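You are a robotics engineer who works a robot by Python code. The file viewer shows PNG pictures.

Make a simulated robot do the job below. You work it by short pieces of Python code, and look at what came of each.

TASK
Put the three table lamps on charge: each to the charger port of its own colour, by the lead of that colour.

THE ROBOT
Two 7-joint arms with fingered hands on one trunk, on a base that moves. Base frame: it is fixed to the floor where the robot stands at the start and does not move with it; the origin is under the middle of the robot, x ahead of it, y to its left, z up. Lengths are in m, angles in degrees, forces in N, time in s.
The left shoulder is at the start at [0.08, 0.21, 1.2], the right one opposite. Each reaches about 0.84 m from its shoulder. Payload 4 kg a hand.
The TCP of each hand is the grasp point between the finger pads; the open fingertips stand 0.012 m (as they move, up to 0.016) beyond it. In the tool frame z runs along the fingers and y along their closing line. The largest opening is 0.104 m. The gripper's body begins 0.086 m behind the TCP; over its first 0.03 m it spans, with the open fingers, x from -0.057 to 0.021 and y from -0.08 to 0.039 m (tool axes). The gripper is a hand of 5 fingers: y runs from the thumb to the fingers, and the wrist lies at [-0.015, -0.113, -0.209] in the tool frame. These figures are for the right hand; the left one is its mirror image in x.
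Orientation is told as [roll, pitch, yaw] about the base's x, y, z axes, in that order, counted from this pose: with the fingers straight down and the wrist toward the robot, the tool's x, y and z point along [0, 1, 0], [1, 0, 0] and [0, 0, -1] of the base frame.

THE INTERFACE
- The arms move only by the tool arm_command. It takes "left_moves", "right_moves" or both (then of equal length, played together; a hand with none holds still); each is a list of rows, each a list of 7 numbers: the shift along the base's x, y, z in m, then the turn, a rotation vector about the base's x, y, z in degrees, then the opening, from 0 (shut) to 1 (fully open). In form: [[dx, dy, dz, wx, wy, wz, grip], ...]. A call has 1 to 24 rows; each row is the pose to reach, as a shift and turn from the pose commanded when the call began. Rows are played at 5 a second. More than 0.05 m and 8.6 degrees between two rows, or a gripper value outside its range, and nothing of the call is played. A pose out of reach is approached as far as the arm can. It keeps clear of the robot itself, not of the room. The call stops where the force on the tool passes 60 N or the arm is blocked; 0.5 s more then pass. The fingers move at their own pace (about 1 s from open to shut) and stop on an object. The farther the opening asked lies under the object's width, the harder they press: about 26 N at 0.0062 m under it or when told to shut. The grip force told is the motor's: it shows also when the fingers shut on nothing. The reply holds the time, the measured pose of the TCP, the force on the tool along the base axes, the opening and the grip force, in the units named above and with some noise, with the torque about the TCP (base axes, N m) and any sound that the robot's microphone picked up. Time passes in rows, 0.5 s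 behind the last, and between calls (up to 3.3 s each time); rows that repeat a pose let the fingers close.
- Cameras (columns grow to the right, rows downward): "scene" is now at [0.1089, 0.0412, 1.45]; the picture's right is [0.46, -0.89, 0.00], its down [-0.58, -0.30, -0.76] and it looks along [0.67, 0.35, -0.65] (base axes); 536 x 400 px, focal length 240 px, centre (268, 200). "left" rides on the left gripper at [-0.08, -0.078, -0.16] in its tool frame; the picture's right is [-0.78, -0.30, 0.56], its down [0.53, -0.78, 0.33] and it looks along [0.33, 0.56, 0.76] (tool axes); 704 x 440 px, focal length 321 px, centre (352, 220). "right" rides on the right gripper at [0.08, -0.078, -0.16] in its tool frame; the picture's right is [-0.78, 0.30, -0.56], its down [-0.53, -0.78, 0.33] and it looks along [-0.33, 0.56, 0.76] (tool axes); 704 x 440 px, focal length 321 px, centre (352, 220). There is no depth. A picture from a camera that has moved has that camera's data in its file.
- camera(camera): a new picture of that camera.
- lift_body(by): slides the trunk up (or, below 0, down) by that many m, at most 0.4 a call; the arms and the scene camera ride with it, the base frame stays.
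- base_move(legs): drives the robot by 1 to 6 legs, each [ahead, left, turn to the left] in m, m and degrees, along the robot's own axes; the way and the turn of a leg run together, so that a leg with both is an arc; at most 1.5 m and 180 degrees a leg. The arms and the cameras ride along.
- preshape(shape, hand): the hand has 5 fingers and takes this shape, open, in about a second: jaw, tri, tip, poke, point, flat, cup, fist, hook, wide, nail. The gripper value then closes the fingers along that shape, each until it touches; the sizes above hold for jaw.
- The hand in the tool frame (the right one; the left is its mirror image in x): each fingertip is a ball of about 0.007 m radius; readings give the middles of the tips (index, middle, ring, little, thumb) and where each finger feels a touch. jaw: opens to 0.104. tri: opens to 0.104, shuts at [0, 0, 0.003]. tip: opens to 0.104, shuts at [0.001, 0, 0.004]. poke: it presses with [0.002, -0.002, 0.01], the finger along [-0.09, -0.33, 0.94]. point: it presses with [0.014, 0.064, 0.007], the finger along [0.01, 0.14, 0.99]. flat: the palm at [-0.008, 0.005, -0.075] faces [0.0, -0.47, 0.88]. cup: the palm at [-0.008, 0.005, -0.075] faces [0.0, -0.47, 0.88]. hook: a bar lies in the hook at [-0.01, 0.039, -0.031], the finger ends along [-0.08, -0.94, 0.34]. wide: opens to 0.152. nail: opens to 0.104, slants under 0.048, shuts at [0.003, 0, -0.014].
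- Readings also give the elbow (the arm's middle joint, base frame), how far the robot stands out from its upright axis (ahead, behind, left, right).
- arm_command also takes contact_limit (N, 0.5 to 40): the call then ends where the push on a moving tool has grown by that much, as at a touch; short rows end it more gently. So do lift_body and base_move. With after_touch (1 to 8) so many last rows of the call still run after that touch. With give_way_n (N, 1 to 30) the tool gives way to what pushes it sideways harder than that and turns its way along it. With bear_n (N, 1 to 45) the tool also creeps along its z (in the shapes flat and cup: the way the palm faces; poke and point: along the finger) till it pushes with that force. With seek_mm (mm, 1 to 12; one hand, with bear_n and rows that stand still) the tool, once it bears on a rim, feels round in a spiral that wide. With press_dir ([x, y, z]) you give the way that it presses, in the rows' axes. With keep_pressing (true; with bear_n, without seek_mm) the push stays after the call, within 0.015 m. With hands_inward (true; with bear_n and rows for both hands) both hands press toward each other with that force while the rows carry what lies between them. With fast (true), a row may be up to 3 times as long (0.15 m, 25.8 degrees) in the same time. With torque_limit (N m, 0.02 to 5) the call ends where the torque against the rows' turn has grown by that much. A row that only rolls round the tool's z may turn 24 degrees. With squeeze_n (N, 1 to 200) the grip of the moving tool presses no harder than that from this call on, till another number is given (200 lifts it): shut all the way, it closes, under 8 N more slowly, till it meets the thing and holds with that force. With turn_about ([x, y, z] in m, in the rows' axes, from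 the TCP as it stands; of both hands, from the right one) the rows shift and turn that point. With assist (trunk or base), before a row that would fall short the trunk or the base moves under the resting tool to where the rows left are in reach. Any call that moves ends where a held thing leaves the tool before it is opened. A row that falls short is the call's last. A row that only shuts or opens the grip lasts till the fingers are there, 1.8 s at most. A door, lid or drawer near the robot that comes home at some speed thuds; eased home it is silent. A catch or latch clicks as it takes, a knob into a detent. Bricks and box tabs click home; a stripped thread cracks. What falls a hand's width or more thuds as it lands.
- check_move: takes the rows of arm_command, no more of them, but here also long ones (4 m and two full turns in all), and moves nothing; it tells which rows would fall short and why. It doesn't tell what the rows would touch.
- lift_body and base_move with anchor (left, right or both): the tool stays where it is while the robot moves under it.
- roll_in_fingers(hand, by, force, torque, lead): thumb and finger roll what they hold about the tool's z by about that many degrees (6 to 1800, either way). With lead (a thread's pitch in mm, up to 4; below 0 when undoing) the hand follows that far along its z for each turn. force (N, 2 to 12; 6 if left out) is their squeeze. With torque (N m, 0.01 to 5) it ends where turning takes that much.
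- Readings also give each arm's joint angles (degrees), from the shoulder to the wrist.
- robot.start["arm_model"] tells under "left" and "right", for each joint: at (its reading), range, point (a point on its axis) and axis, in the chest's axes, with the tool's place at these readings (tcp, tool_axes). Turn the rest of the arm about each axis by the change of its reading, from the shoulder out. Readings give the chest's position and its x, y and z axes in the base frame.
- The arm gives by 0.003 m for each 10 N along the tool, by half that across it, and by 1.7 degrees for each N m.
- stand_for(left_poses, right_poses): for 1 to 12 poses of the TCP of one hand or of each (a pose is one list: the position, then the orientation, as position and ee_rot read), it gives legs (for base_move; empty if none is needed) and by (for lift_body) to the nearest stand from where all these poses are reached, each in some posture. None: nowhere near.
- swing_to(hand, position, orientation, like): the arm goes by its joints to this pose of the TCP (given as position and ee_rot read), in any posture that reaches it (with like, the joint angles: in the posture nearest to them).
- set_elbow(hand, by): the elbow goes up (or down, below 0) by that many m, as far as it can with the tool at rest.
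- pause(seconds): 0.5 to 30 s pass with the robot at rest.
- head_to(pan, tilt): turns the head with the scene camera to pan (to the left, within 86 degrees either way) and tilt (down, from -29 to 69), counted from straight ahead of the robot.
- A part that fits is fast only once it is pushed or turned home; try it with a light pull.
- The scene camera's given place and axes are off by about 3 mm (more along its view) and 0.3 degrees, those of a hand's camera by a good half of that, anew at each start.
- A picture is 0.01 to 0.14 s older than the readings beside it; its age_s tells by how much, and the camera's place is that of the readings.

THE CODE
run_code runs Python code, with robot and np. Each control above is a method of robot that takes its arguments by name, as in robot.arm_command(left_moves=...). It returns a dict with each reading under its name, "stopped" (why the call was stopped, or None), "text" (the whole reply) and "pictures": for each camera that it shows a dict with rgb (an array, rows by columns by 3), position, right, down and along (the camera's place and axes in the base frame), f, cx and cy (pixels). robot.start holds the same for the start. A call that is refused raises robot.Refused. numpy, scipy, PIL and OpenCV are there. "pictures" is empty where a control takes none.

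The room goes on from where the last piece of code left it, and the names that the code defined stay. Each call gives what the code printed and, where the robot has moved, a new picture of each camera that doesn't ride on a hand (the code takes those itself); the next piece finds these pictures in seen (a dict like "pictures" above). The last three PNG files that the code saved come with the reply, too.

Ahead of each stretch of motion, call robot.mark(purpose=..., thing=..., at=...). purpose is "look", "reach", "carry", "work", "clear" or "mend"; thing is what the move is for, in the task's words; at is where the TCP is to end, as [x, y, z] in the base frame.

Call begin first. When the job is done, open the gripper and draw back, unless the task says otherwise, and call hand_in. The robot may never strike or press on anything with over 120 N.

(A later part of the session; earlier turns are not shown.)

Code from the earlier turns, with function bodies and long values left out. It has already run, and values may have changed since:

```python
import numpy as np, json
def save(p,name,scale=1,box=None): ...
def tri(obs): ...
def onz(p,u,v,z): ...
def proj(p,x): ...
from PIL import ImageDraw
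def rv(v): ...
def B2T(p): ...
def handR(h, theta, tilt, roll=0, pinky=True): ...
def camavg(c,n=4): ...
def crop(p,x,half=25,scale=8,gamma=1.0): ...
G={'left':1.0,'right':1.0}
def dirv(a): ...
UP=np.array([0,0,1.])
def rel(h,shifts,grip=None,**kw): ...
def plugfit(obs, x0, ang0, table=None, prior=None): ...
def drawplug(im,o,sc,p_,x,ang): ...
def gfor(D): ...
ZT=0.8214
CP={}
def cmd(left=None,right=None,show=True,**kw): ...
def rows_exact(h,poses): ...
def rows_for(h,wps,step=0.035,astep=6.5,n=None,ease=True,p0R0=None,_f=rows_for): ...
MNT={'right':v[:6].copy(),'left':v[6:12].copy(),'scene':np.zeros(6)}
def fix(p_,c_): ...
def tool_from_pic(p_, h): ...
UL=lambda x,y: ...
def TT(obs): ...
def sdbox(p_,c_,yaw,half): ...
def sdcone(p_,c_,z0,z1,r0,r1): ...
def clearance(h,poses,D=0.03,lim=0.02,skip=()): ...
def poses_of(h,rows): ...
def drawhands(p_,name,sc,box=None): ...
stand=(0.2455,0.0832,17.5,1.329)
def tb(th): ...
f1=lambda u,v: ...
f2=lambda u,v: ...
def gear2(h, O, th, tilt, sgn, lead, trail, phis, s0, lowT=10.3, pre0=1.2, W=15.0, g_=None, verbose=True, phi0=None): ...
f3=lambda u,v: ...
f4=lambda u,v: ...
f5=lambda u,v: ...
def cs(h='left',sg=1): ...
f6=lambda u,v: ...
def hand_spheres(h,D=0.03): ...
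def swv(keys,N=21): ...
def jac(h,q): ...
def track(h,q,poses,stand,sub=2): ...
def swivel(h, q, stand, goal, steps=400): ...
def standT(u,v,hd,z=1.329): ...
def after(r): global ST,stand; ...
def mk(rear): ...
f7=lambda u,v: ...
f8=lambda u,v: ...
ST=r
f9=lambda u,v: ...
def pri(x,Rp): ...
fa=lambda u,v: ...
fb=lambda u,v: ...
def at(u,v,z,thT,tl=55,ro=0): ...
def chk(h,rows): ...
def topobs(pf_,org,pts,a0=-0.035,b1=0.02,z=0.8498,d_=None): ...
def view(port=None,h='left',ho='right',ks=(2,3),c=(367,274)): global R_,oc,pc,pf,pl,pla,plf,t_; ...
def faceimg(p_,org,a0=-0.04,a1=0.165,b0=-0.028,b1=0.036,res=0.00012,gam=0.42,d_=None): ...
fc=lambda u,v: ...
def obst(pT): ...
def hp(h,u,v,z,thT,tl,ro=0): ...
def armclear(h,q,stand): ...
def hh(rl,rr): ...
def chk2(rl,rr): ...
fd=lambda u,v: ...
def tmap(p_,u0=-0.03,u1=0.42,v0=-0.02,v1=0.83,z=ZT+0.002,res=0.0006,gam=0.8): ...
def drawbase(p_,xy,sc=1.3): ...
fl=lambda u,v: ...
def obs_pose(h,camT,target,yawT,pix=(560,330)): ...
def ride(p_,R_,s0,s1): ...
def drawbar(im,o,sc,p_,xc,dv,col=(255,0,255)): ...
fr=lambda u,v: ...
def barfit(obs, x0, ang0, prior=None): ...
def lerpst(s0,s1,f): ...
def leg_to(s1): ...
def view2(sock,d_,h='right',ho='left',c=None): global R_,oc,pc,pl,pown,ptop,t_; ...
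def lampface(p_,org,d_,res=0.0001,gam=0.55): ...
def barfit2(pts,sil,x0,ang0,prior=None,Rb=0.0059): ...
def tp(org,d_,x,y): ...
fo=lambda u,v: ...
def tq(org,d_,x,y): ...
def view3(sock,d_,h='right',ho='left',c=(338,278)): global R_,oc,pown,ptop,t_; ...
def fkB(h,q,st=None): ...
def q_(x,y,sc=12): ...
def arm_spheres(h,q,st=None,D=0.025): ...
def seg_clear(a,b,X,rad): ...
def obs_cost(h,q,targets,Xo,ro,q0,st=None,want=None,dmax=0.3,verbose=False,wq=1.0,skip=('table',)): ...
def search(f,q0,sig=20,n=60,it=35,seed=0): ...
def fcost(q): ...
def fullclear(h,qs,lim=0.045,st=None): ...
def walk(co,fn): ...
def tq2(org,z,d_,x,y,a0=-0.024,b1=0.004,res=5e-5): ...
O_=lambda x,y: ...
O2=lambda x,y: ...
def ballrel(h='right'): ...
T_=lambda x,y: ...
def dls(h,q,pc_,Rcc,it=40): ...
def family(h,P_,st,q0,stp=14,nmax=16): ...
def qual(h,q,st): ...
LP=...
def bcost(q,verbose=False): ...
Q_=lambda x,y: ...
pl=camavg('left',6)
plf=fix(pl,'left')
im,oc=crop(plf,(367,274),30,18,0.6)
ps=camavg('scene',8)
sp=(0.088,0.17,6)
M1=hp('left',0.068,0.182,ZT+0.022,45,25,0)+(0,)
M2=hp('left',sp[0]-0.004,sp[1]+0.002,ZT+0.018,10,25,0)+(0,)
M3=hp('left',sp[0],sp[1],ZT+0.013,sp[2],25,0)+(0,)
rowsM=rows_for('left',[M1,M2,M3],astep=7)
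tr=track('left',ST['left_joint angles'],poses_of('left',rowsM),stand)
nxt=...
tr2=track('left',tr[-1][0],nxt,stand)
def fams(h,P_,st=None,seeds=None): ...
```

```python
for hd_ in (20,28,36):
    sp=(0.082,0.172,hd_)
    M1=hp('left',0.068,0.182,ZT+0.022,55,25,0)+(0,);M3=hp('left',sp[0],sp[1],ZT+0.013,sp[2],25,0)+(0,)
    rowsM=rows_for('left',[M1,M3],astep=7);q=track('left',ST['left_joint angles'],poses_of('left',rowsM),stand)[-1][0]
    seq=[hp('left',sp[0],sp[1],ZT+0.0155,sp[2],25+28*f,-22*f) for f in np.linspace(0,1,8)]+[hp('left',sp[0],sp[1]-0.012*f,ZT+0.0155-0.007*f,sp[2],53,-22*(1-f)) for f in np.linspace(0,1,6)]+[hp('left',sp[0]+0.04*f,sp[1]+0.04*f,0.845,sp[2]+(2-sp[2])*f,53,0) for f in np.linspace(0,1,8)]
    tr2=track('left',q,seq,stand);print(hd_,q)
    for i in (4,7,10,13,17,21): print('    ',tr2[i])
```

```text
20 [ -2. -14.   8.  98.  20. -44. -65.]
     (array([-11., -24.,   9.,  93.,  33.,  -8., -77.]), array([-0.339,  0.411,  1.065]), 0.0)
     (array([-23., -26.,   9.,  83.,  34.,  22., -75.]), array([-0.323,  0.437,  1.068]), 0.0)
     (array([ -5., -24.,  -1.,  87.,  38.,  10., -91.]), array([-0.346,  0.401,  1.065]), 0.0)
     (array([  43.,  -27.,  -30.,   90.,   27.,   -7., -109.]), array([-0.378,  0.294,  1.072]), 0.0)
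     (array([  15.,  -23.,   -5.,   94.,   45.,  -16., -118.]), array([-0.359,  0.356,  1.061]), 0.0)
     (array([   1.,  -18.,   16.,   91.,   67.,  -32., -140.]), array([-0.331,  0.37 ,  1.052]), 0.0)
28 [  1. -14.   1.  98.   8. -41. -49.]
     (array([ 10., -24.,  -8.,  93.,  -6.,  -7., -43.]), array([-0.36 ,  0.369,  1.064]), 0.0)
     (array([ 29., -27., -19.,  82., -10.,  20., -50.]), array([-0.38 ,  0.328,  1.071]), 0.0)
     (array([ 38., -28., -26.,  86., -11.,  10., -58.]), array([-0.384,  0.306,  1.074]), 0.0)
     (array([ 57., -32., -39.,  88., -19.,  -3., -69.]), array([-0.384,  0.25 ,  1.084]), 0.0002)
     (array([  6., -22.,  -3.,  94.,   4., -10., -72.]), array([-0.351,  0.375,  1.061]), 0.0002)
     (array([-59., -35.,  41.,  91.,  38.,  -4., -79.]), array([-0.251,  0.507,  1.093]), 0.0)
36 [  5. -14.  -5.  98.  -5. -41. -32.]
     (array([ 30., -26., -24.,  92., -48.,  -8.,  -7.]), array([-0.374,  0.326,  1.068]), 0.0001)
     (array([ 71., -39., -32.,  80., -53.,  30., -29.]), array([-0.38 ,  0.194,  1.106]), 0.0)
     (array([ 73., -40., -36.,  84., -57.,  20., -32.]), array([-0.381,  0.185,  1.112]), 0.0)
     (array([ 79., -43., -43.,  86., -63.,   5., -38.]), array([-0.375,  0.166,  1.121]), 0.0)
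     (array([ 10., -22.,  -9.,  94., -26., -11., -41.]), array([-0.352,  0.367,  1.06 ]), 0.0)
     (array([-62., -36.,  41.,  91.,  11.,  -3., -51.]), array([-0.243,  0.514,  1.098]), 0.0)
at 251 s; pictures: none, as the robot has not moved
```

```python
for zc in (1.23,1.18,1.13):
  for hd_ in (8,25):
    sp=(0.085,0.172,hd_);st=stand[:3]+(zc,)
    M1=hp('left',0.07,0.18,ZT+0.035,50,25,0)+(0,);M2=hp('left',sp[0],sp[1],ZT+0.035,sp[2],25,0)+(0,)
    rowsM=rows_for('left',[M1,M2],astep=7);q=track('left',ST['left_joint angles'],poses_of('left',rowsM),stand)[-1][0]
    for f in np.linspace(0.2,1,5): q=track('left',q,[M2[:2]],stand[:3]+(stand[3]+(zc-stand[3])*f,))[0][0]
    seq=[hp('left',sp[0],sp[1],ZT+0.0155,sp[2],25+28*f,-22*f) for f in np.linspace(0,1,8)]+[hp('left',sp[0],sp[1]-0.012*f,ZT+0.0155-0.007*f,sp[2],53,-22*(1-f)) for f in np.linspace(0,1,6)]+[hp('left',sp[0]+0.04*f,sp[1]+0.04*f,0.845,sp[2]+(2-sp[2])*f,53,0) for f in np.linspace(0,1,8)]
    tr2=track('left',q,seq,st);print(zc,hd_,q)
    for i in (4,7,13,21): print('    ',tr2[i])
```

```text
1.23 8 [  1.  -6.  14. 115.  28. -75. -75.]
     (array([  0., -23.,  13., 112.,  50., -39., -99.]), array([-0.351,  0.384,  0.963]), 0.0)
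     (array([  -1.,  -30.,   11.,  105.,   98.,  -22., -147.]), array([-0.375,  0.403,  0.98 ]), 0.0002)
     (array([ 18., -26., -11., 112.,  23., -29., -98.]), array([-0.372,  0.354,  0.968]), 0.0001)
     (array([  11.,  -18.,   11.,  110.,   48.,  -46., -119.]), array([-0.336,  0.353,  0.952]), 0.0)
1.23 25 [  3.  -9.   2. 118.  10. -67. -51.]
     (array([  3., -26.,  -2., 114.,   4., -25., -51.]), array([-0.362,  0.386,  0.969]), 0.0)
     (array([ 15., -32., -12., 105.,  -5.,   3., -51.]), array([-0.397,  0.366,  0.985]), 0.0)
     (array([ 41., -30., -36., 109., -24., -24., -58.]), array([-0.39 ,  0.299,  0.979]), 0.0)
     (array([  -2.,  -20.,   21.,  110.,   48.,  -43., -114.]), array([-0.333,  0.378,  0.954]), 0.0)
1.18 8 [  1.   0.  15. 121.  26. -86. -71.]
     (array([  1., -22.,  13., 121.,  43., -48., -89.]), array([-0.344,  0.378,  0.908]), 0.0)
     (array([  -6.,  -32.,   14.,  115.,   77.,  -21., -122.]), array([-0.375,  0.417,  0.935]), 0.0)
     (array([ 14., -24., -10., 121.,  15., -38., -87.]), array([-0.364,  0.361,  0.915]), 0.0)
     (array([  12.,  -16.,   12.,  119.,   43.,  -54., -110.]), array([-0.326,  0.348,  0.897]), 0.0)
1.18 25 [  3.  -3.   2. 124.   9. -79. -49.]
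     (array([  2., -24.,  -2., 122.,   2., -36., -49.]), array([-0.355,  0.386,  0.915]), 0.0)
     (array([ 14., -33., -12., 116., -12.,  -6., -44.]), array([-0.401,  0.37 ,  0.939]), 0.0)
     (array([ 27., -25., -33., 118., -29., -37., -47.]), array([-0.368,  0.336,  0.915]), 0.0001)
     (array([   9.,  -16.,   14.,  119.,   43.,  -54., -109.]), array([-0.325,  0.353,  0.898]), 0.0)
1.13 8 [  1.   9.  15. 125.  25. -98. -67.]
     (array([  2., -17.,  15., 128.,  39., -58., -82.]), array([-0.326,  0.367,  0.849]), 0.0)
     (array([  -1.,  -31.,   13.,  124.,   59.,  -28., -103.]), array([-0.377,  0.403,  0.882]), 0.0)
     (array([  8., -20.,  -6., 128.,  10., -48., -78.]), array([-0.342,  0.368,  0.856]), 0.0)
     (array([  12.,  -11.,   13.,  126.,   38.,  -64., -103.]), array([-0.302,  0.341,  0.84 ]), 0.0)
1.13 25 [  3.   6.   2. 128.   9. -92. -47.]
     (array([  1., -20.,  -1., 130.,   1., -48., -48.]), array([-0.336,  0.38 ,  0.856]), 0.0)
     (array([ 10., -32., -12., 125., -17., -17., -39.]), array([-0.393,  0.382,  0.886]), 0.0)
     (array([ 13., -17., -26., 126., -30., -52., -42.]), array([-0.329,  0.361,  0.85 ]), 0.0002)
     (array([  15.,  -11.,   10.,  126.,   38.,  -65., -103.]), array([-0.302,  0.338,  0.84 ]), 0.0003)
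at 251 s; pictures: none, as the robot has not moved
```

```python
import linecache
keys=sorted([k for k in linecache.cache if str(k).startswith('code')],key=lambda k:int(k[4:]))
src={int(k[4:]):''.join(linecache.cache[k][2]) for k in keys}
sp=(0.088,0.168,8)
M1=hp('left',0.07,0.18,ZT+0.026,48,25,0)+(0,);M2=hp('left',sp[0],sp[1],ZT+0.028,sp[2],25,0)+(0,)
rowsM=rows_for('left',[M1,M2],astep=7);print(len(rowsM),chk('left',rowsM),clearance('left',poses_of('left',rowsM),0.02,0.04),B2T(CP['right'][0]))
robot.mark(purpose='carry',thing='red lead, flat plug (turn it to face the charger)',at=list(map(float,M2[0])))
r=cmd(left=rowsM)
r=robot.lift_body(by=-0.14,anchor='left');after(r)
```

```text
12 every row is in reach {'charger': (0.035, 'mPIP', 0), 'table': (0.021, 'iDIP', 0)} [-0.1749 -0.2544  1.0029]
t 254.8 stopped: None {}
  left [0.7136, 0.1224, 0.8532] [24.9, 0.0, -64.4] F [0.0, 0.6, -0.2] T [-0.03, 0.01, 0.0] w 0.0046 gf 5.7
     q [-3.3, -10.8, 14.9, 98.5, 32.6, -54.4, -83.8] elbowT [-0.294  0.358  1.039] tips [-0.0012, 0.0083, 0.0033] [-0.0012, -0.0113, 0.0027]
   >> left_touch: [[-0.0005, 0.0041, 0.0044], -, -, -, [-0.0009, -0.0059, 0.0026]]
   >> left joints allow a turn about the tool's z of: [140.0, -50.0]
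t 257.6 stopped: None {}
  left [0.7136, 0.1228, 0.8533] [24.9, 0.0, -64.4] F [1.1, -0.3, -0.1] T [0.0, -0.02, 0.05] w 0.0046 gf 6.2
     q [2.6, -1.7, 12.1, 119.6, 26.4, -82.2, -71.7] elbowT [-0.256  0.331  0.892] tips [-0.0012, 0.0083, 0.0033] [-0.0012, -0.0113, 0.0027]
  right [0.5903, -0.3596, 0.8631] [-28.3, 0.0, -1.0] F [0.2, 0.1, 0.2] T [-0.05, 0.01, 0.01] w 0.013 gf 0.0
     q [22.4, -9.3, -20.2, 126.5, -17.0, -74.2, -25.1] elbowT [-0.475  0.003  0.897] tips [0.0002, 0.0118, 0.0042] [-0.0005, -0.0124, 0.0026]
   >> left_touch: [[-0.0012, 0.0042, 0.0041], -, -, -, [-0.0016, -0.0057, 0.0033]]
stand [-0.3944  0.175   0.    ] (0.2532, -0.0147, -10.4, 1.1897)
at 258 s; pictures: scene
```

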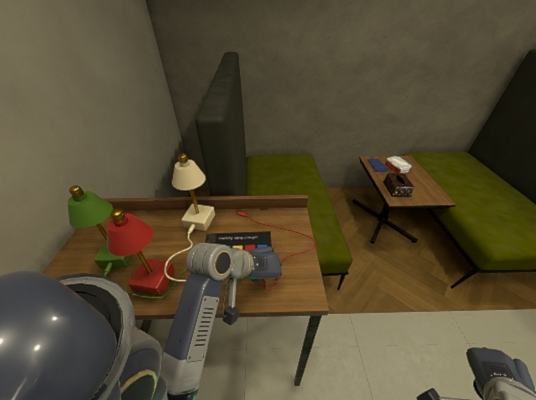

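```python
pl=camavg('left',6);plf=fix(pl,'left');t_,R_=tool_from_pic(pl,'left');save(pl,'a.png',2)
im,oc=crop(plf,(367,274),30,18,0.6);print(oc);im.save('b.png')
ps=camavg('scene',8);save(ps,'c.png',5,(150,170,360,350))
```

```text
(337, 244)
at 258 s; pictures: a.png, b.png, c.png
```

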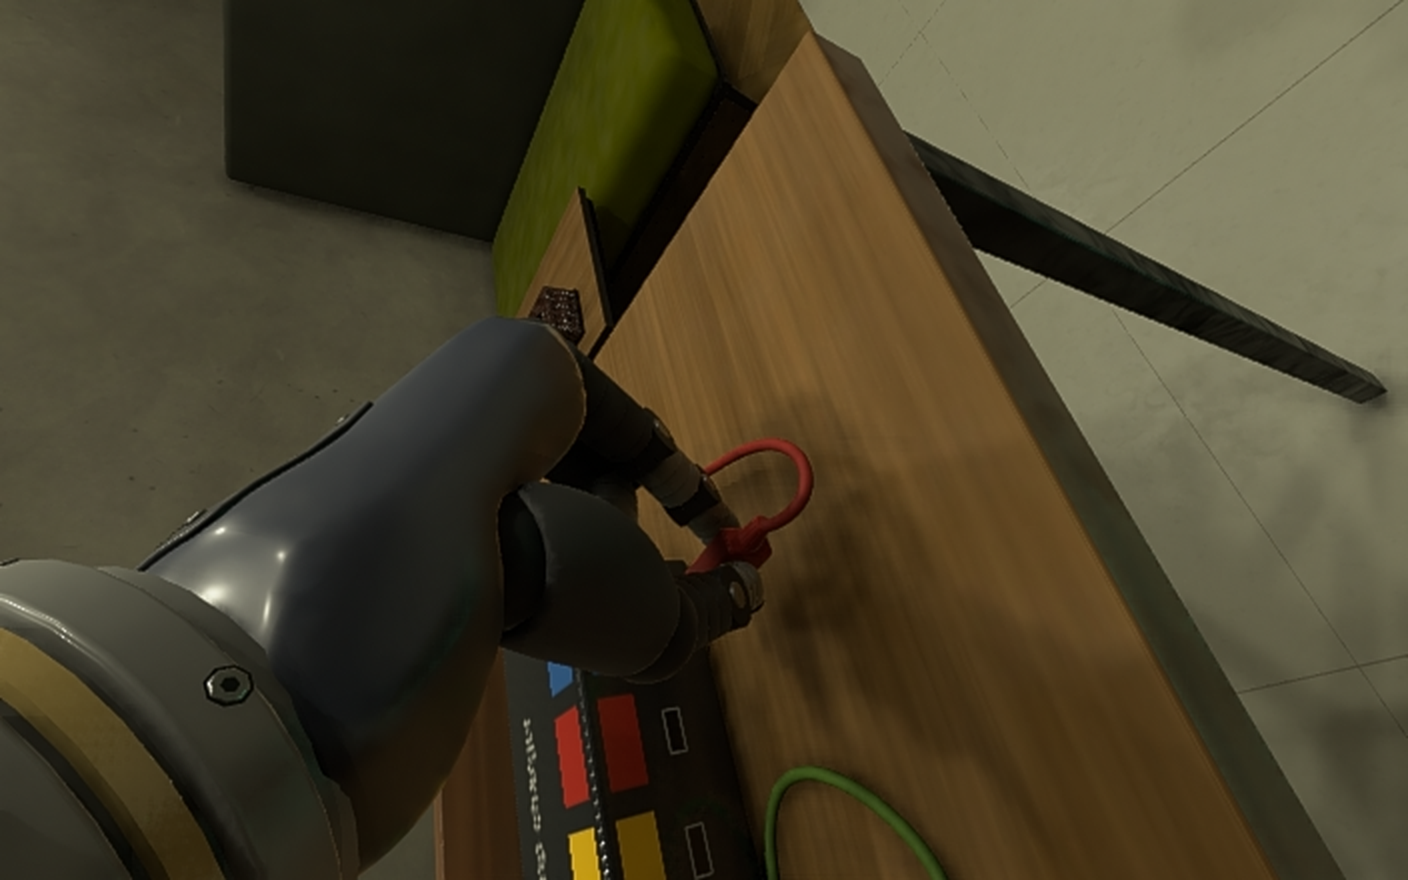

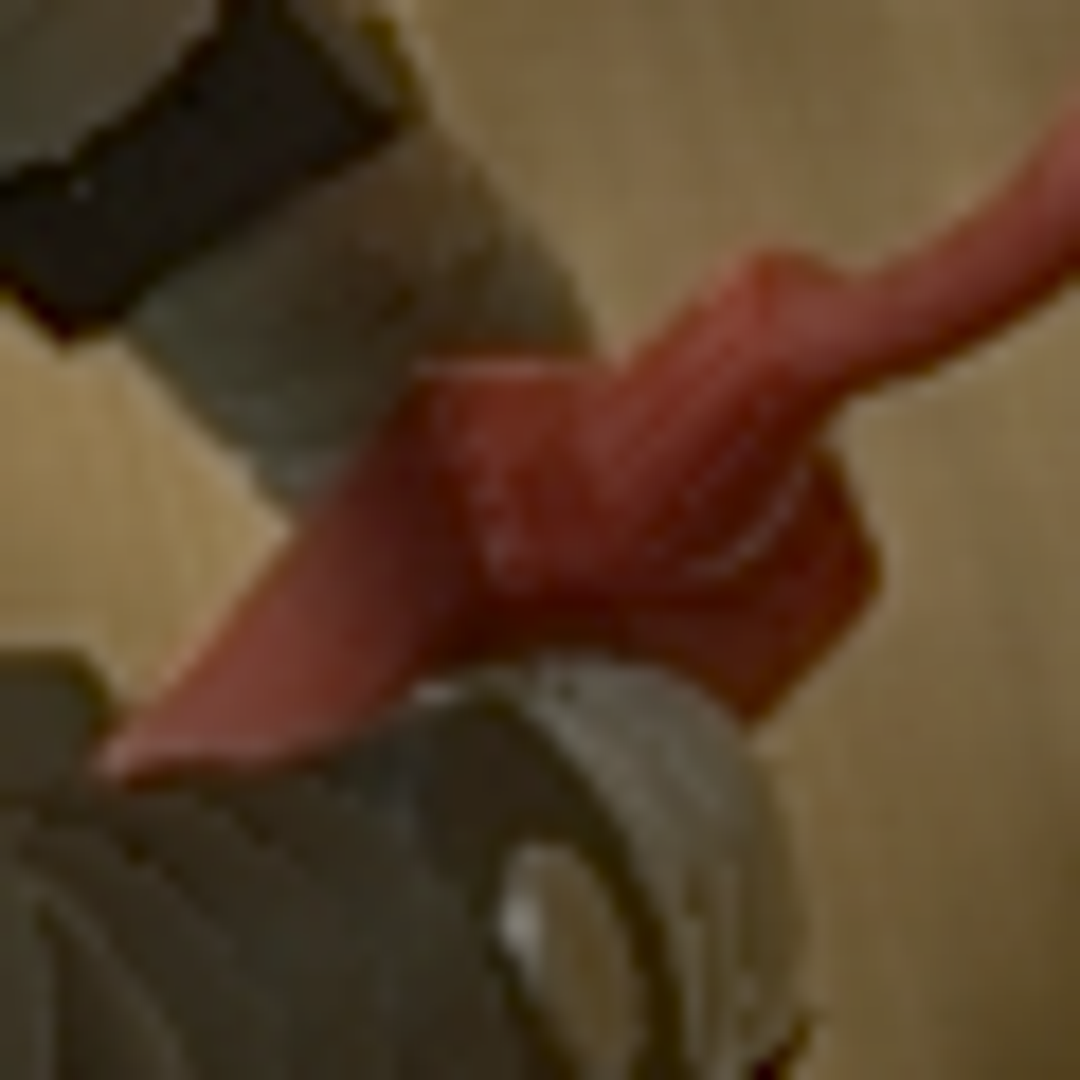

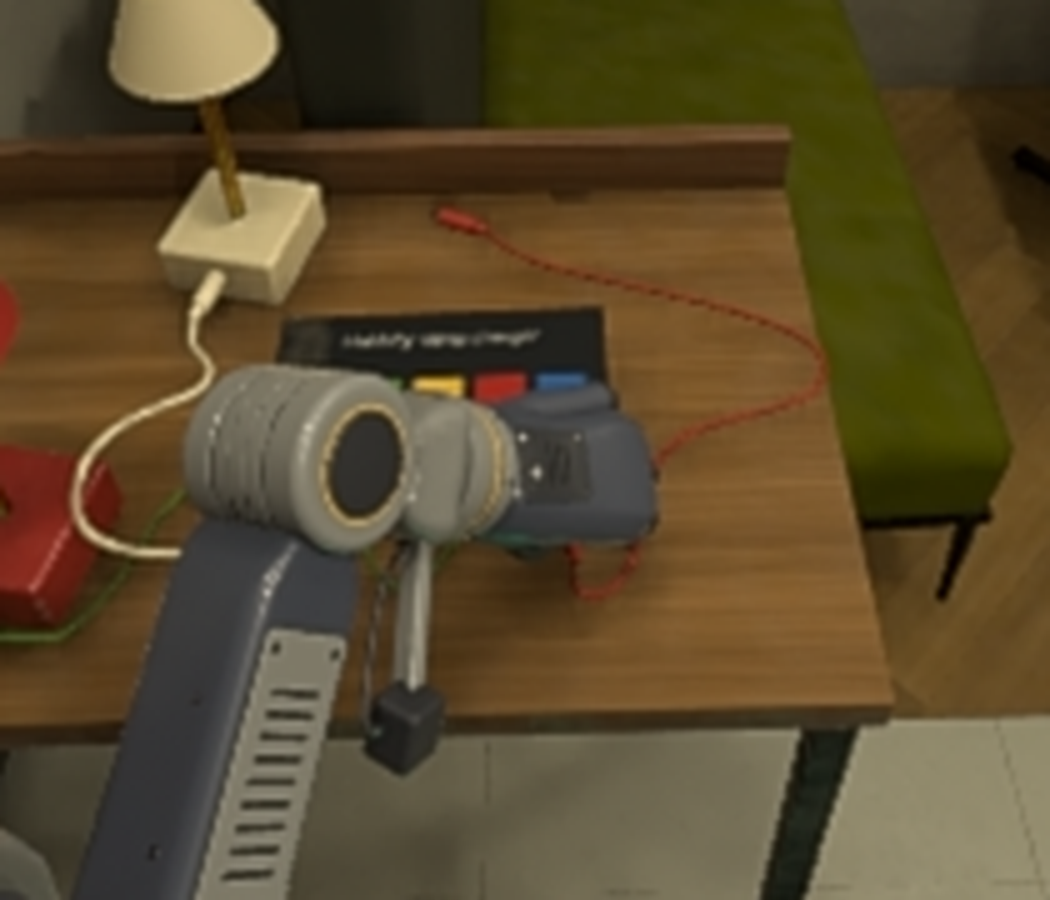

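```python
psf=fix(ps,'scene') if 'scene' in MNT else ps
def polyl(pts,sc,off): 
    P_=np.array(pts,float)/sc+off;return np.array([P_[i]+(P_[i+1]-P_[i])*f for i in range(len(P_)-1) for f in np.linspace(0,1,10)])
sp_=polyl([(572,545),(576,575),(585,596),(605,596),(625,580),(636,552),(640,520),(650,480),(665,455),(700,430),(750,413),(800,398),(822,375)],5,(150,170))
for hv in ((785,518),(805,490),(797,455),(770,443),(740,452),(710,470)):
    rs_=[tri([(plf,hv[0]/2,hv[1]/2),(psf,*uv)]) for uv in sp_];i=int(np.argmin([x[1][0] for x in rs_]));print(hv,i,B2T(rs_[i][0]).round(3),rs_[i][1])
for uv in sp_[70::12]: print(B2T(onz(psf,*uv,ZT+0.002)).round(3))
print(B2T(t_))
```

```text
(785, 518) 7 [0.067 0.164 0.837] [0.0001, 0.0001]
(805, 490) 15 [0.056 0.161 0.837] [0.0002, 0.0002]
(797, 455) 42 [0.078 0.134 0.812] [0.0, 0.0]
(770, 443) 19 [0.036 0.159 0.864] [0.0001, 0.0001]
(740, 452) 14 [0.037 0.161 0.874] [0.0001, 0.0001]
(710, 470) 7 [0.042 0.164 0.88 ] [0.0, 0.0]
[0.132 0.119 0.823]
[0.154 0.104 0.823]
[0.173 0.072 0.823]
[0.188 0.032 0.823]
[0.208 0.005 0.823]
[0.0855 0.1678 0.8522]
at 258 s; pictures: none, as the robot has not moved
```

```python
sp=(0.084,0.176,18)
M3=hp('left',sp[0],sp[1],ZT+0.0135,sp[2],25,0)+(0,)
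robot.mark(purpose='carry',thing='red lead, flat plug (set it on the table to roll it flat)',at=list(map(float,M3[0]-UP*0.004)))
r=cmd(left=rows_for('left',[M3],n=3),show=False)
r=rel('left',[-UP*s for s in (0.002,0.004,0.0055,0.007)],contact_limit=1.5)
```

```text
t 259.7 stopped: stopped in row 3 (left hand): the force on the tool changed by as much as was asked; the commanded pose now lies on the row's line, as far along as the tool got {}
  left [0.7072, 0.1288, 0.8355] [25.2, 0.2, -54.4] F [0.4, -0.2, 0.0] T [0.0, 0.0, 0.0] w 0.0046 gf 5.2
     q [0.9, -7.3, 9.4, 120.3, 18.3, -72.7, -60.9] elbowT [-0.279  0.348  0.894] tips [-0.0012, 0.0083, 0.0033] [-0.0012, -0.0113, 0.0027]
   >> left_touch: [[-0.0019, 0.004, 0.004], -, -, -, [-0.0013, -0.0064, 0.0027]]
   >> left joints allow a turn about the tool's z of: [60.0, -130.0]
   >> stopped in row 3 (left hand): the force on the tool changed by as much as was asked; the commanded pose now lies on the row's line, as far along as the tool got
at 260 s; pictures: scene
```

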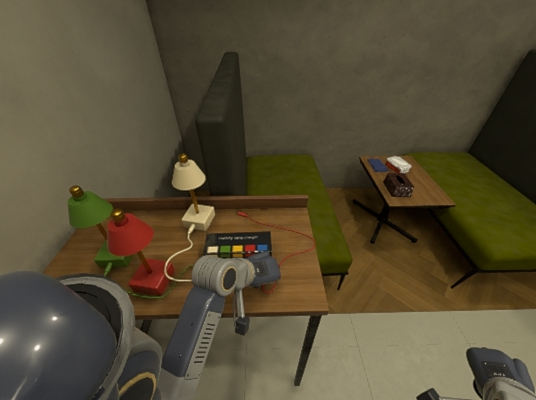

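```python
g29=gfor(0.0295)
r=rel('left',[UP*0.0005]*3,grip=g29)
```

```text
t 261.6 stopped: None {}
  left [0.7073, 0.1288, 0.8355] [25.1, 0.1, -54.5] F [-0.5, 0.9, 0.4] T [-0.01, 0.01, 0.02] w 0.0129 gf 0.0
     q [0.9, -7.3, 9.4, 120.3, 18.3, -72.7, -60.9] elbowT [-0.279  0.348  0.894] tips [0.0003, 0.0148, 0.0043] [-0.0013, -0.0161, 0.0036]
   >> left_mean force: [-0.14, 0.22, 0.01]
   >> right_mean force: [-0.1, -0.24, 0.02]
   >> left joints allow a turn about the tool's z of: [60.0, -130.0]
at 262 s; pictures: scene
```

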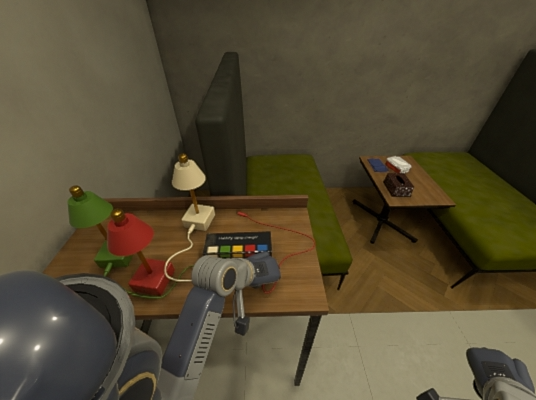

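```python
pl=camavg('left',6);plf=fix(pl,'left');t_,R_=tool_from_pic(pl,'left');save(pl,'a.png',2)
im,oc=crop(plf,(367,274),30,18,0.6);print(oc);im.save('b.png')
```

```text
(337, 244)
at 262 s; pictures: a.png, b.png
```

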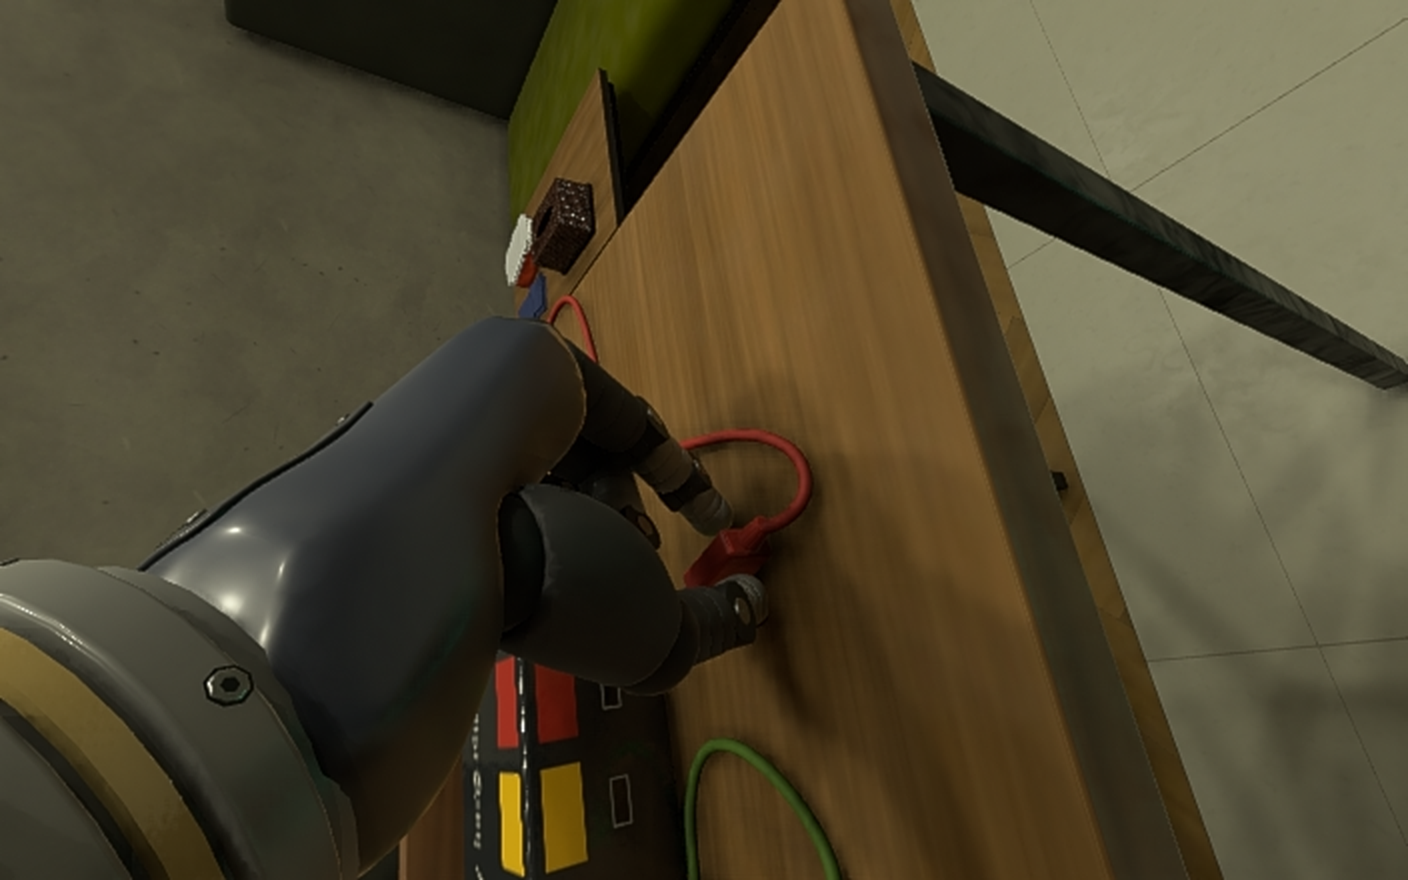

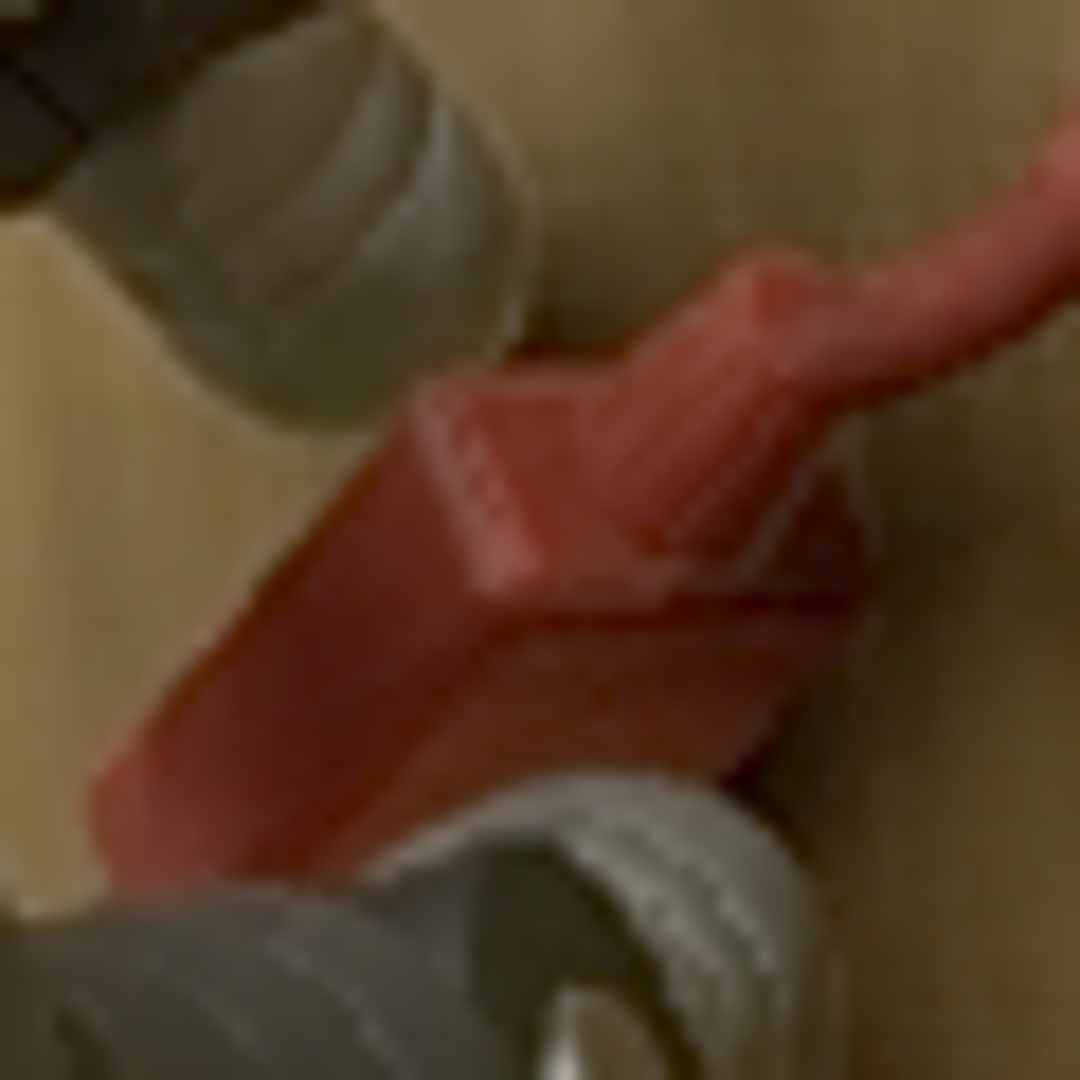

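```python
Q_=lambda x,y:(oc[0]+x/18,oc[1]+y/18)
obs=[(plf,'rbr',Q_(412,368)),(plf,'rtr',Q_(508,618)),(plf,'rtl',Q_(890,595)),(plf,'fbr',Q_(75,790)),(plf,'boot',Q_(805,320))]
midc=t_+R_@np.array([-0.001,-0.001,0.0035])
for pr_ in (None,lambda x,Rp:[((x[:3]-midc)@R_[:,1])*3000]):
  for tb_ in (ZT-0.001,None):
    if pr_ is None and tb_ is None: continue
    xr,ar,res=plugfit(obs,midc-UP*0.002,[tb(18),0,-90],table=tb_,prior=pr_)
    print(B2T(xr).round(4),ar.round(1),res,'rel mid',((xr-midc)@dirv(tb(18))*1e3).round(1),((xr-midc)@dirv(tb(108))*1e3).round(1),((xr-midc)[2]*1e3).round(1))
print(B2T(midc),t_-CP['left'][0])
im,oc=crop(plf,(367,274),30,18,0.6);drawplug(im,np.array(oc),18,plf,xr,ar).save('b.png')
```

```text
[0.087  0.1774 0.8283] [ 37.4  -0.7 -90.2] [ 0.3 -0.2  0.5 -0.3  0.2  0.1 -0.3  0.1 -0.7  0.3  0.  -0.4] rel mid 4.2 0.1 -3.0
[0.0872 0.1773 0.8283] [ 37.3  -0.6 -90.3] [ 0.3 -0.3  0.5 -0.3  0.1  0.1 -0.4 -0.  -0.7  0.3 -0.  -0.3 -0.1] rel mid 4.3 0.0 -3.1
[0.0872 0.1773 0.8282] [ 37.2  -1.2 -90.3] [ 0.3 -0.2  0.4 -0.2  0.2 -0.  -0.1 -0.  -0.8  0.4 -0. ] rel mid 4.3 0.0 -3.2
[0.0831 0.176  0.8314] [ 0.00123284 -0.00013256 -0.0010362 ]
at 262 s; pictures: b.png
```

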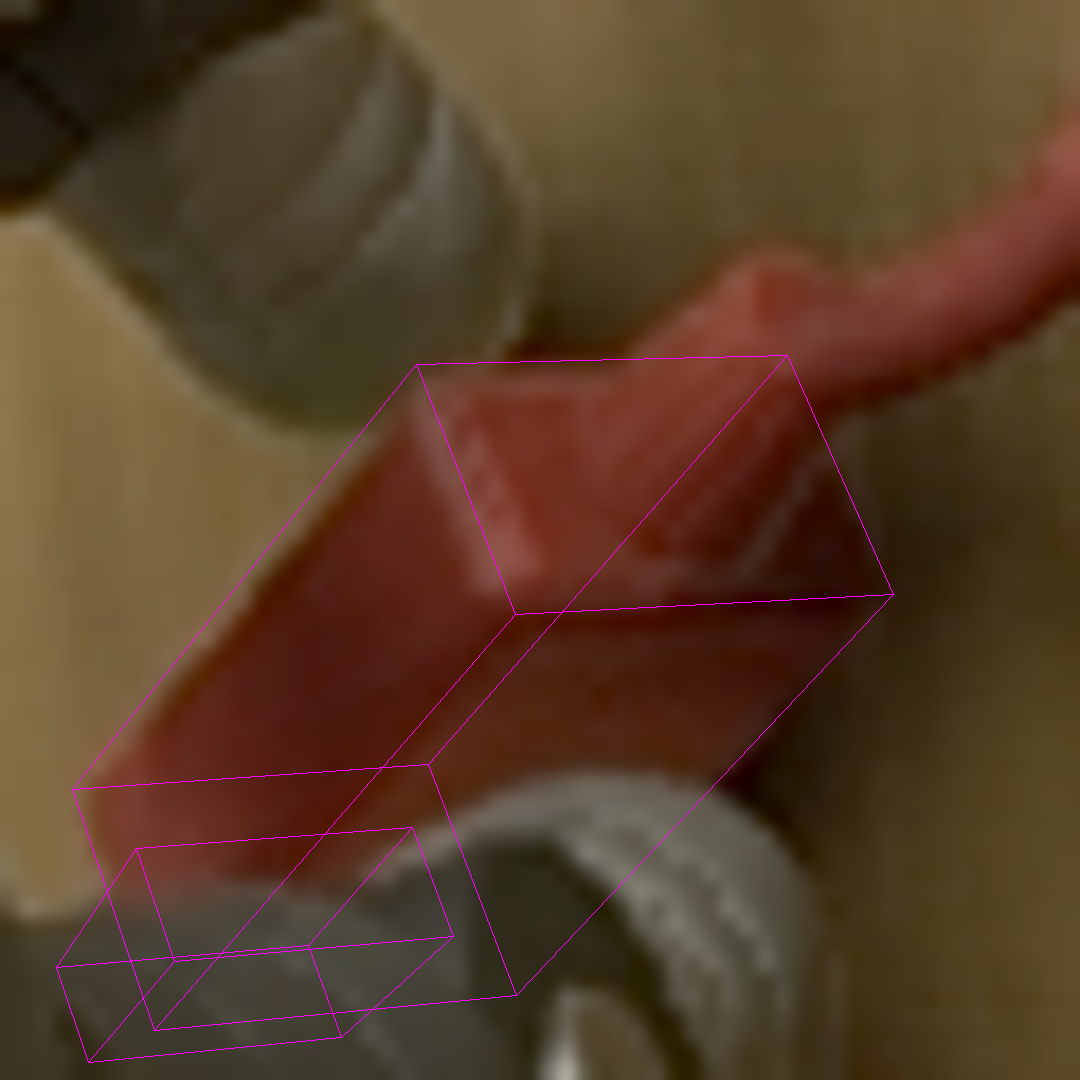

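```python
ftl=np.array([[0,0.0143,0.004],[0,-0.0152,0.003]])
im,oc=crop(plf,(367,274),30,18,0.6);dr=ImageDraw.Draw(im)
for f_ in ftl:
    X=t_+R_@f_;u=(proj(plf,X)-np.array(oc))*18;rr_=0.007/((X-plf['position'])@plf['along'])*321*18;dr.ellipse([u[0]-rr_,u[1]-rr_,u[0]+rr_,u[1]+rr_],outline=(0,255,255))
im.save('b.png')
th=37.2;O=xr+dirv(th-90)*0.00445-dirv(th)*0.0025;O[2]=ZT
seq=gear2('left',O,th,53,-1,ftl[0],ftl[1],[(0,4),(0,0),(12,0),(25,0),(38,0),(50,0),(62,0),(74,0),(84,0),(90,0)],s0=0.8)
def at_index(cx,ch,tl,rl):
    Rh=handR('left',th,tl,rl);return (O+dirv(th-90)*cx/1e3+UP*ch/1e3-Rh@ftl[0],Rh,G['left'])
CP['left']=(t_.copy(),CP['left'][1])
pre_=[at_index(11,14,28,-3),at_index(10,20,33,-7),at_index(8,24.5,39,-11),at_index(4.5,26.5,45,-15),at_index(1,26,50,-18.5),seq[0]]
rows=rows_exact('left',pre_+seq[1:])
print(chk('left',rows),clearance('left',poses_of('left',rows),0.0295,0.03))
for o_ in track('left',ST['left_joint angles'],poses_of('left',rows),stand)[5::3]: print(o_)
for p_,Rh,_ in pre_: print([(((p_+Rh@f_-O)@dirv(th-90)*1e3).round(1),(((p_+Rh@f_)[2]-ZT)*1e3).round(1)) for f_ in ftl])
```

```text
phi 0 s 0.8 lam 22.0 lead (-0.8,24.8) trail (-28.4,14.3) axial -0.8
phi 0 s 0.8 lam 22.0 lead (-0.8,20.8) trail (-28.4,10.3) axial -0.8
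phi 12 s 2.3 lam 22.1 lead (2.1,20.8) trail (-25.5,10.3) axial -0.8
phi 25 s 3.8 lam 21.3 lead (5.4,20.4) trail (-22.3,10.3) axial -0.8
phi 38 s 5.1 lam 19.4 lead (8.8,19.5) trail (-19.3,10.3) axial -0.8
phi 50 s 6.2 lam 16.6 lead (11.9,18.2) trail (-16.5,10.3) axial -0.8
phi 62 s 7.3 lam 13.0 lead (15.2,16.3) trail (-13.6,10.3) axial -0.8
phi 74 s 8.1 lam 8.0 lead (18.6,13.8) trail (-10.7,10.3) axial -0.8
phi 84 s 8.7 lam 2.4 lead (21.0,10.9) trail (-8.5,10.3) axial -0.8
phi 90 s 9.2 lam 1.2 lead (22.0,9.2) trail (-7.5,9.2) axial -0.8
every row is in reach {'table': (0.006, 'tIP', 7)}
(array([ -4., -35.,   5., 116.,  22.,  -4., -69.]), array([-0.387,  0.421,  0.954]), 0.0)
(array([ -2., -33.,   2., 115.,  21.,  -5., -70.]), array([-0.386,  0.412,  0.95 ]), 0.0003)
(array([ 14., -30., -10., 117.,  10., -17., -72.]), array([-0.39 ,  0.366,  0.94 ]), 0.0001)
(array([ 28., -27., -26., 118.,  -9., -32., -67.]), array([-0.379,  0.332,  0.93 ]), 0.0002)
[(np.float64(11.0), np.float64(14.0)), (np.float64(-18.5), np.float64(13.3))]
[(np.float64(10.0), np.float64(20.0)), (np.float64(-19.4), np.float64(17.2))]
[(np.float64(8.0), np.float64(24.5)), (np.float64(-21.1), np.float64(19.6))]
[(np.float64(4.5), np.float64(26.5)), (np.float64(-24.2), np.float64(19.5))]
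[(np.float64(1.0), np.float64(26.0)), (np.float64(-27.2), np.float64(17.2))]
[(np.float64(-0.8), np.float64(24.8)), (np.float64(-28.4), np.float64(14.3))]
at 262 s; pictures: scene, b.png
```

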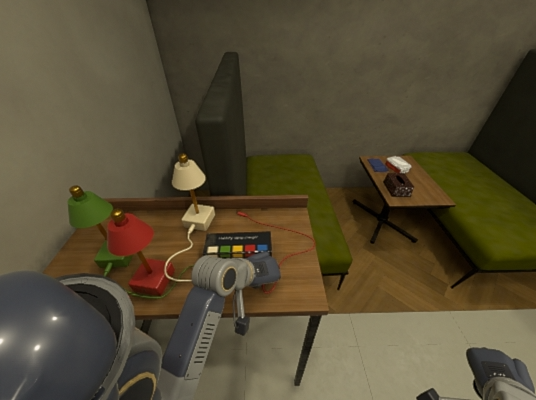

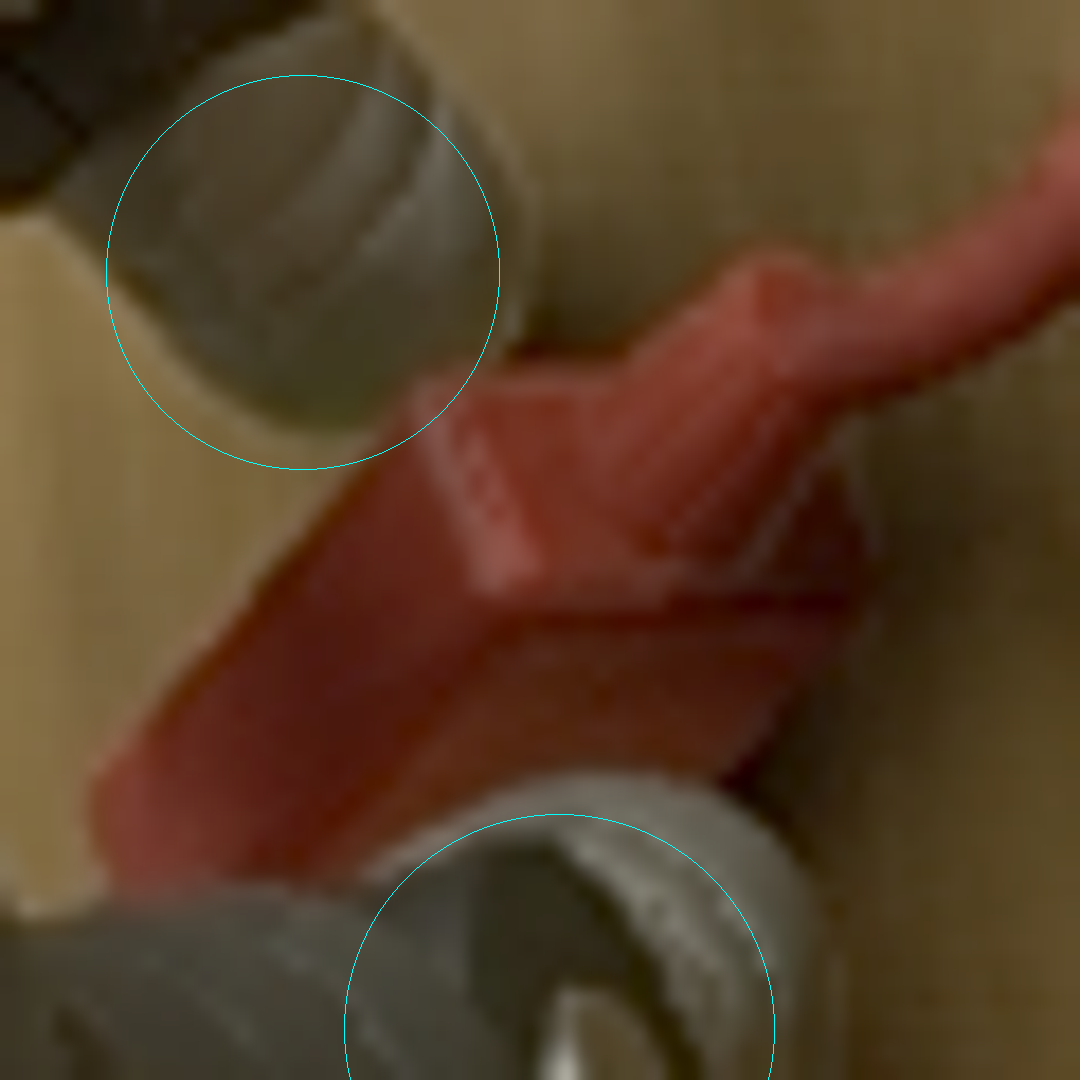

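```python
robot.mark(purpose='work',thing='red lead, flat plug (roll it flat in the fingers)',at=list(map(float,seq[-1][0])))
r=cmd(left=rows_exact('left',pre_))
```

```text
t 263.8 stopped: None {}
  left [0.7008, 0.1373, 0.8436] [52.7, -22.1, -52.9] F [-0.2, 0.4, 0.0] T [0.03, -0.03, 0.01] w 0.0129 gf 0.1
     q [-4.8, -35.5, 5.1, 116.2, 23.9, -3.8, -70.2] elbowT [-0.386  0.426  0.959] tips [0.0003, 0.0148, 0.0043] [-0.0013, -0.0161, 0.0036]
   >> left joints allow a turn about the tool's z of: [160.0, -60.0]
at 264 s; pictures: scene
```

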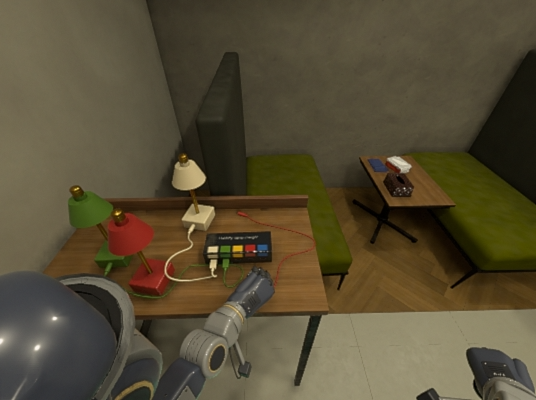

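```python
plf=cs('left',-1);t_,R_=tool_from_pic(camavg('left',4),'left');print((t_-CP['left'][0])*1e3)
im,oc=crop(plf,(375,280),34,16,0.6);print(oc);drawplug(im,np.array(oc),16,plf,xr,ar).save('b.png')
```

```text
index 0.5 26.4 -0.5
thumb -27.7 13.9 -1.9
[-0.14820216 -1.2152818   1.34048331]
(341, 246)
at 264 s; pictures: b.png
```

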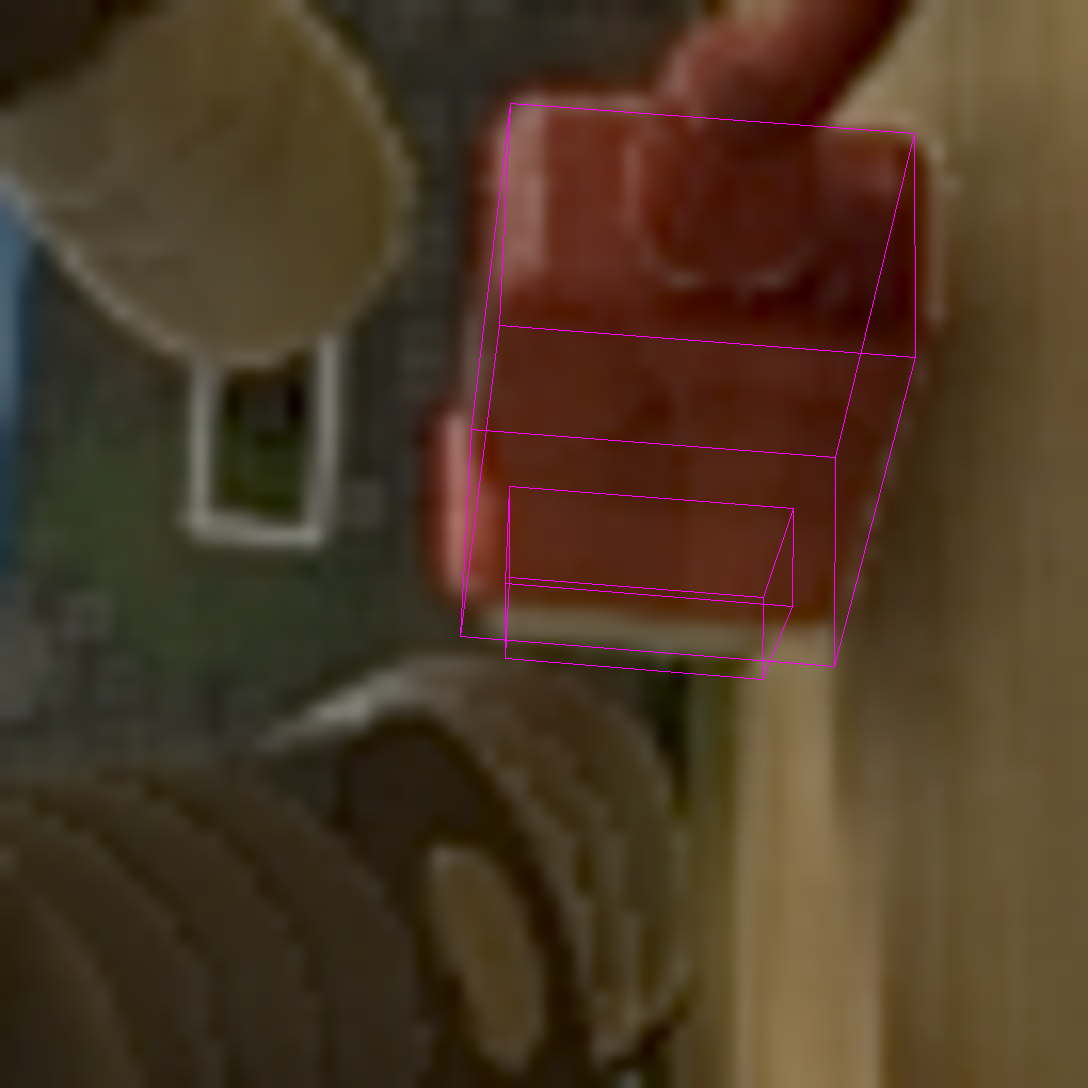

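```python
nl=dirv(th+90)*0.002
r=rel('left',[nl,nl-UP*0.0012,nl-UP*0.0022,nl-UP*0.003,nl-UP*0.0038,nl-UP*0.0045],contact_limit=1.8)
```

```text
t 265.6 stopped: None {}
  left [0.6986, 0.1391, 0.8412] [52.7, -22.4, -53.0] F [0.5, 0.0, 1.7] T [-0.01, -0.04, 0.0] w 0.0151 gf 0.1
     q [-6.0, -35.8, 6.0, 115.5, 24.3, -2.7, -70.0] elbowT [-0.384  0.43   0.957] tips [0.0, 0.0136, 0.0044] [-0.0013, -0.0161, 0.0036]
   >> left_touch: [[-0.0053, 0.0123, 0.0072], -, -, -, -]
   >> left joints allow a turn about the tool's z of: [160.0, -70.0]
at 266 s; pictures: scene
```

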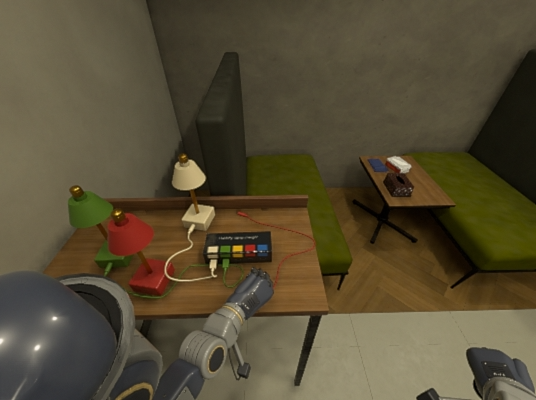

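```python
plf=cs('left',-1);t_,R_=tool_from_pic(camavg('left',4),'left');print((t_-CP['left'][0])*1e3)
im,oc=crop(plf,(375,280),34,16,0.6);print(oc);drawplug(im,np.array(oc),16,plf,xr,ar).save('b.png')
```

```text
index -2.7 19.9 -0.4
thumb -30.0 8.2 -1.7
 touch 0 -1.7 14.0 -1.4
[-0.13738684 -0.92559401  0.08147324]
(341, 246)
at 266 s; pictures: b.png
```

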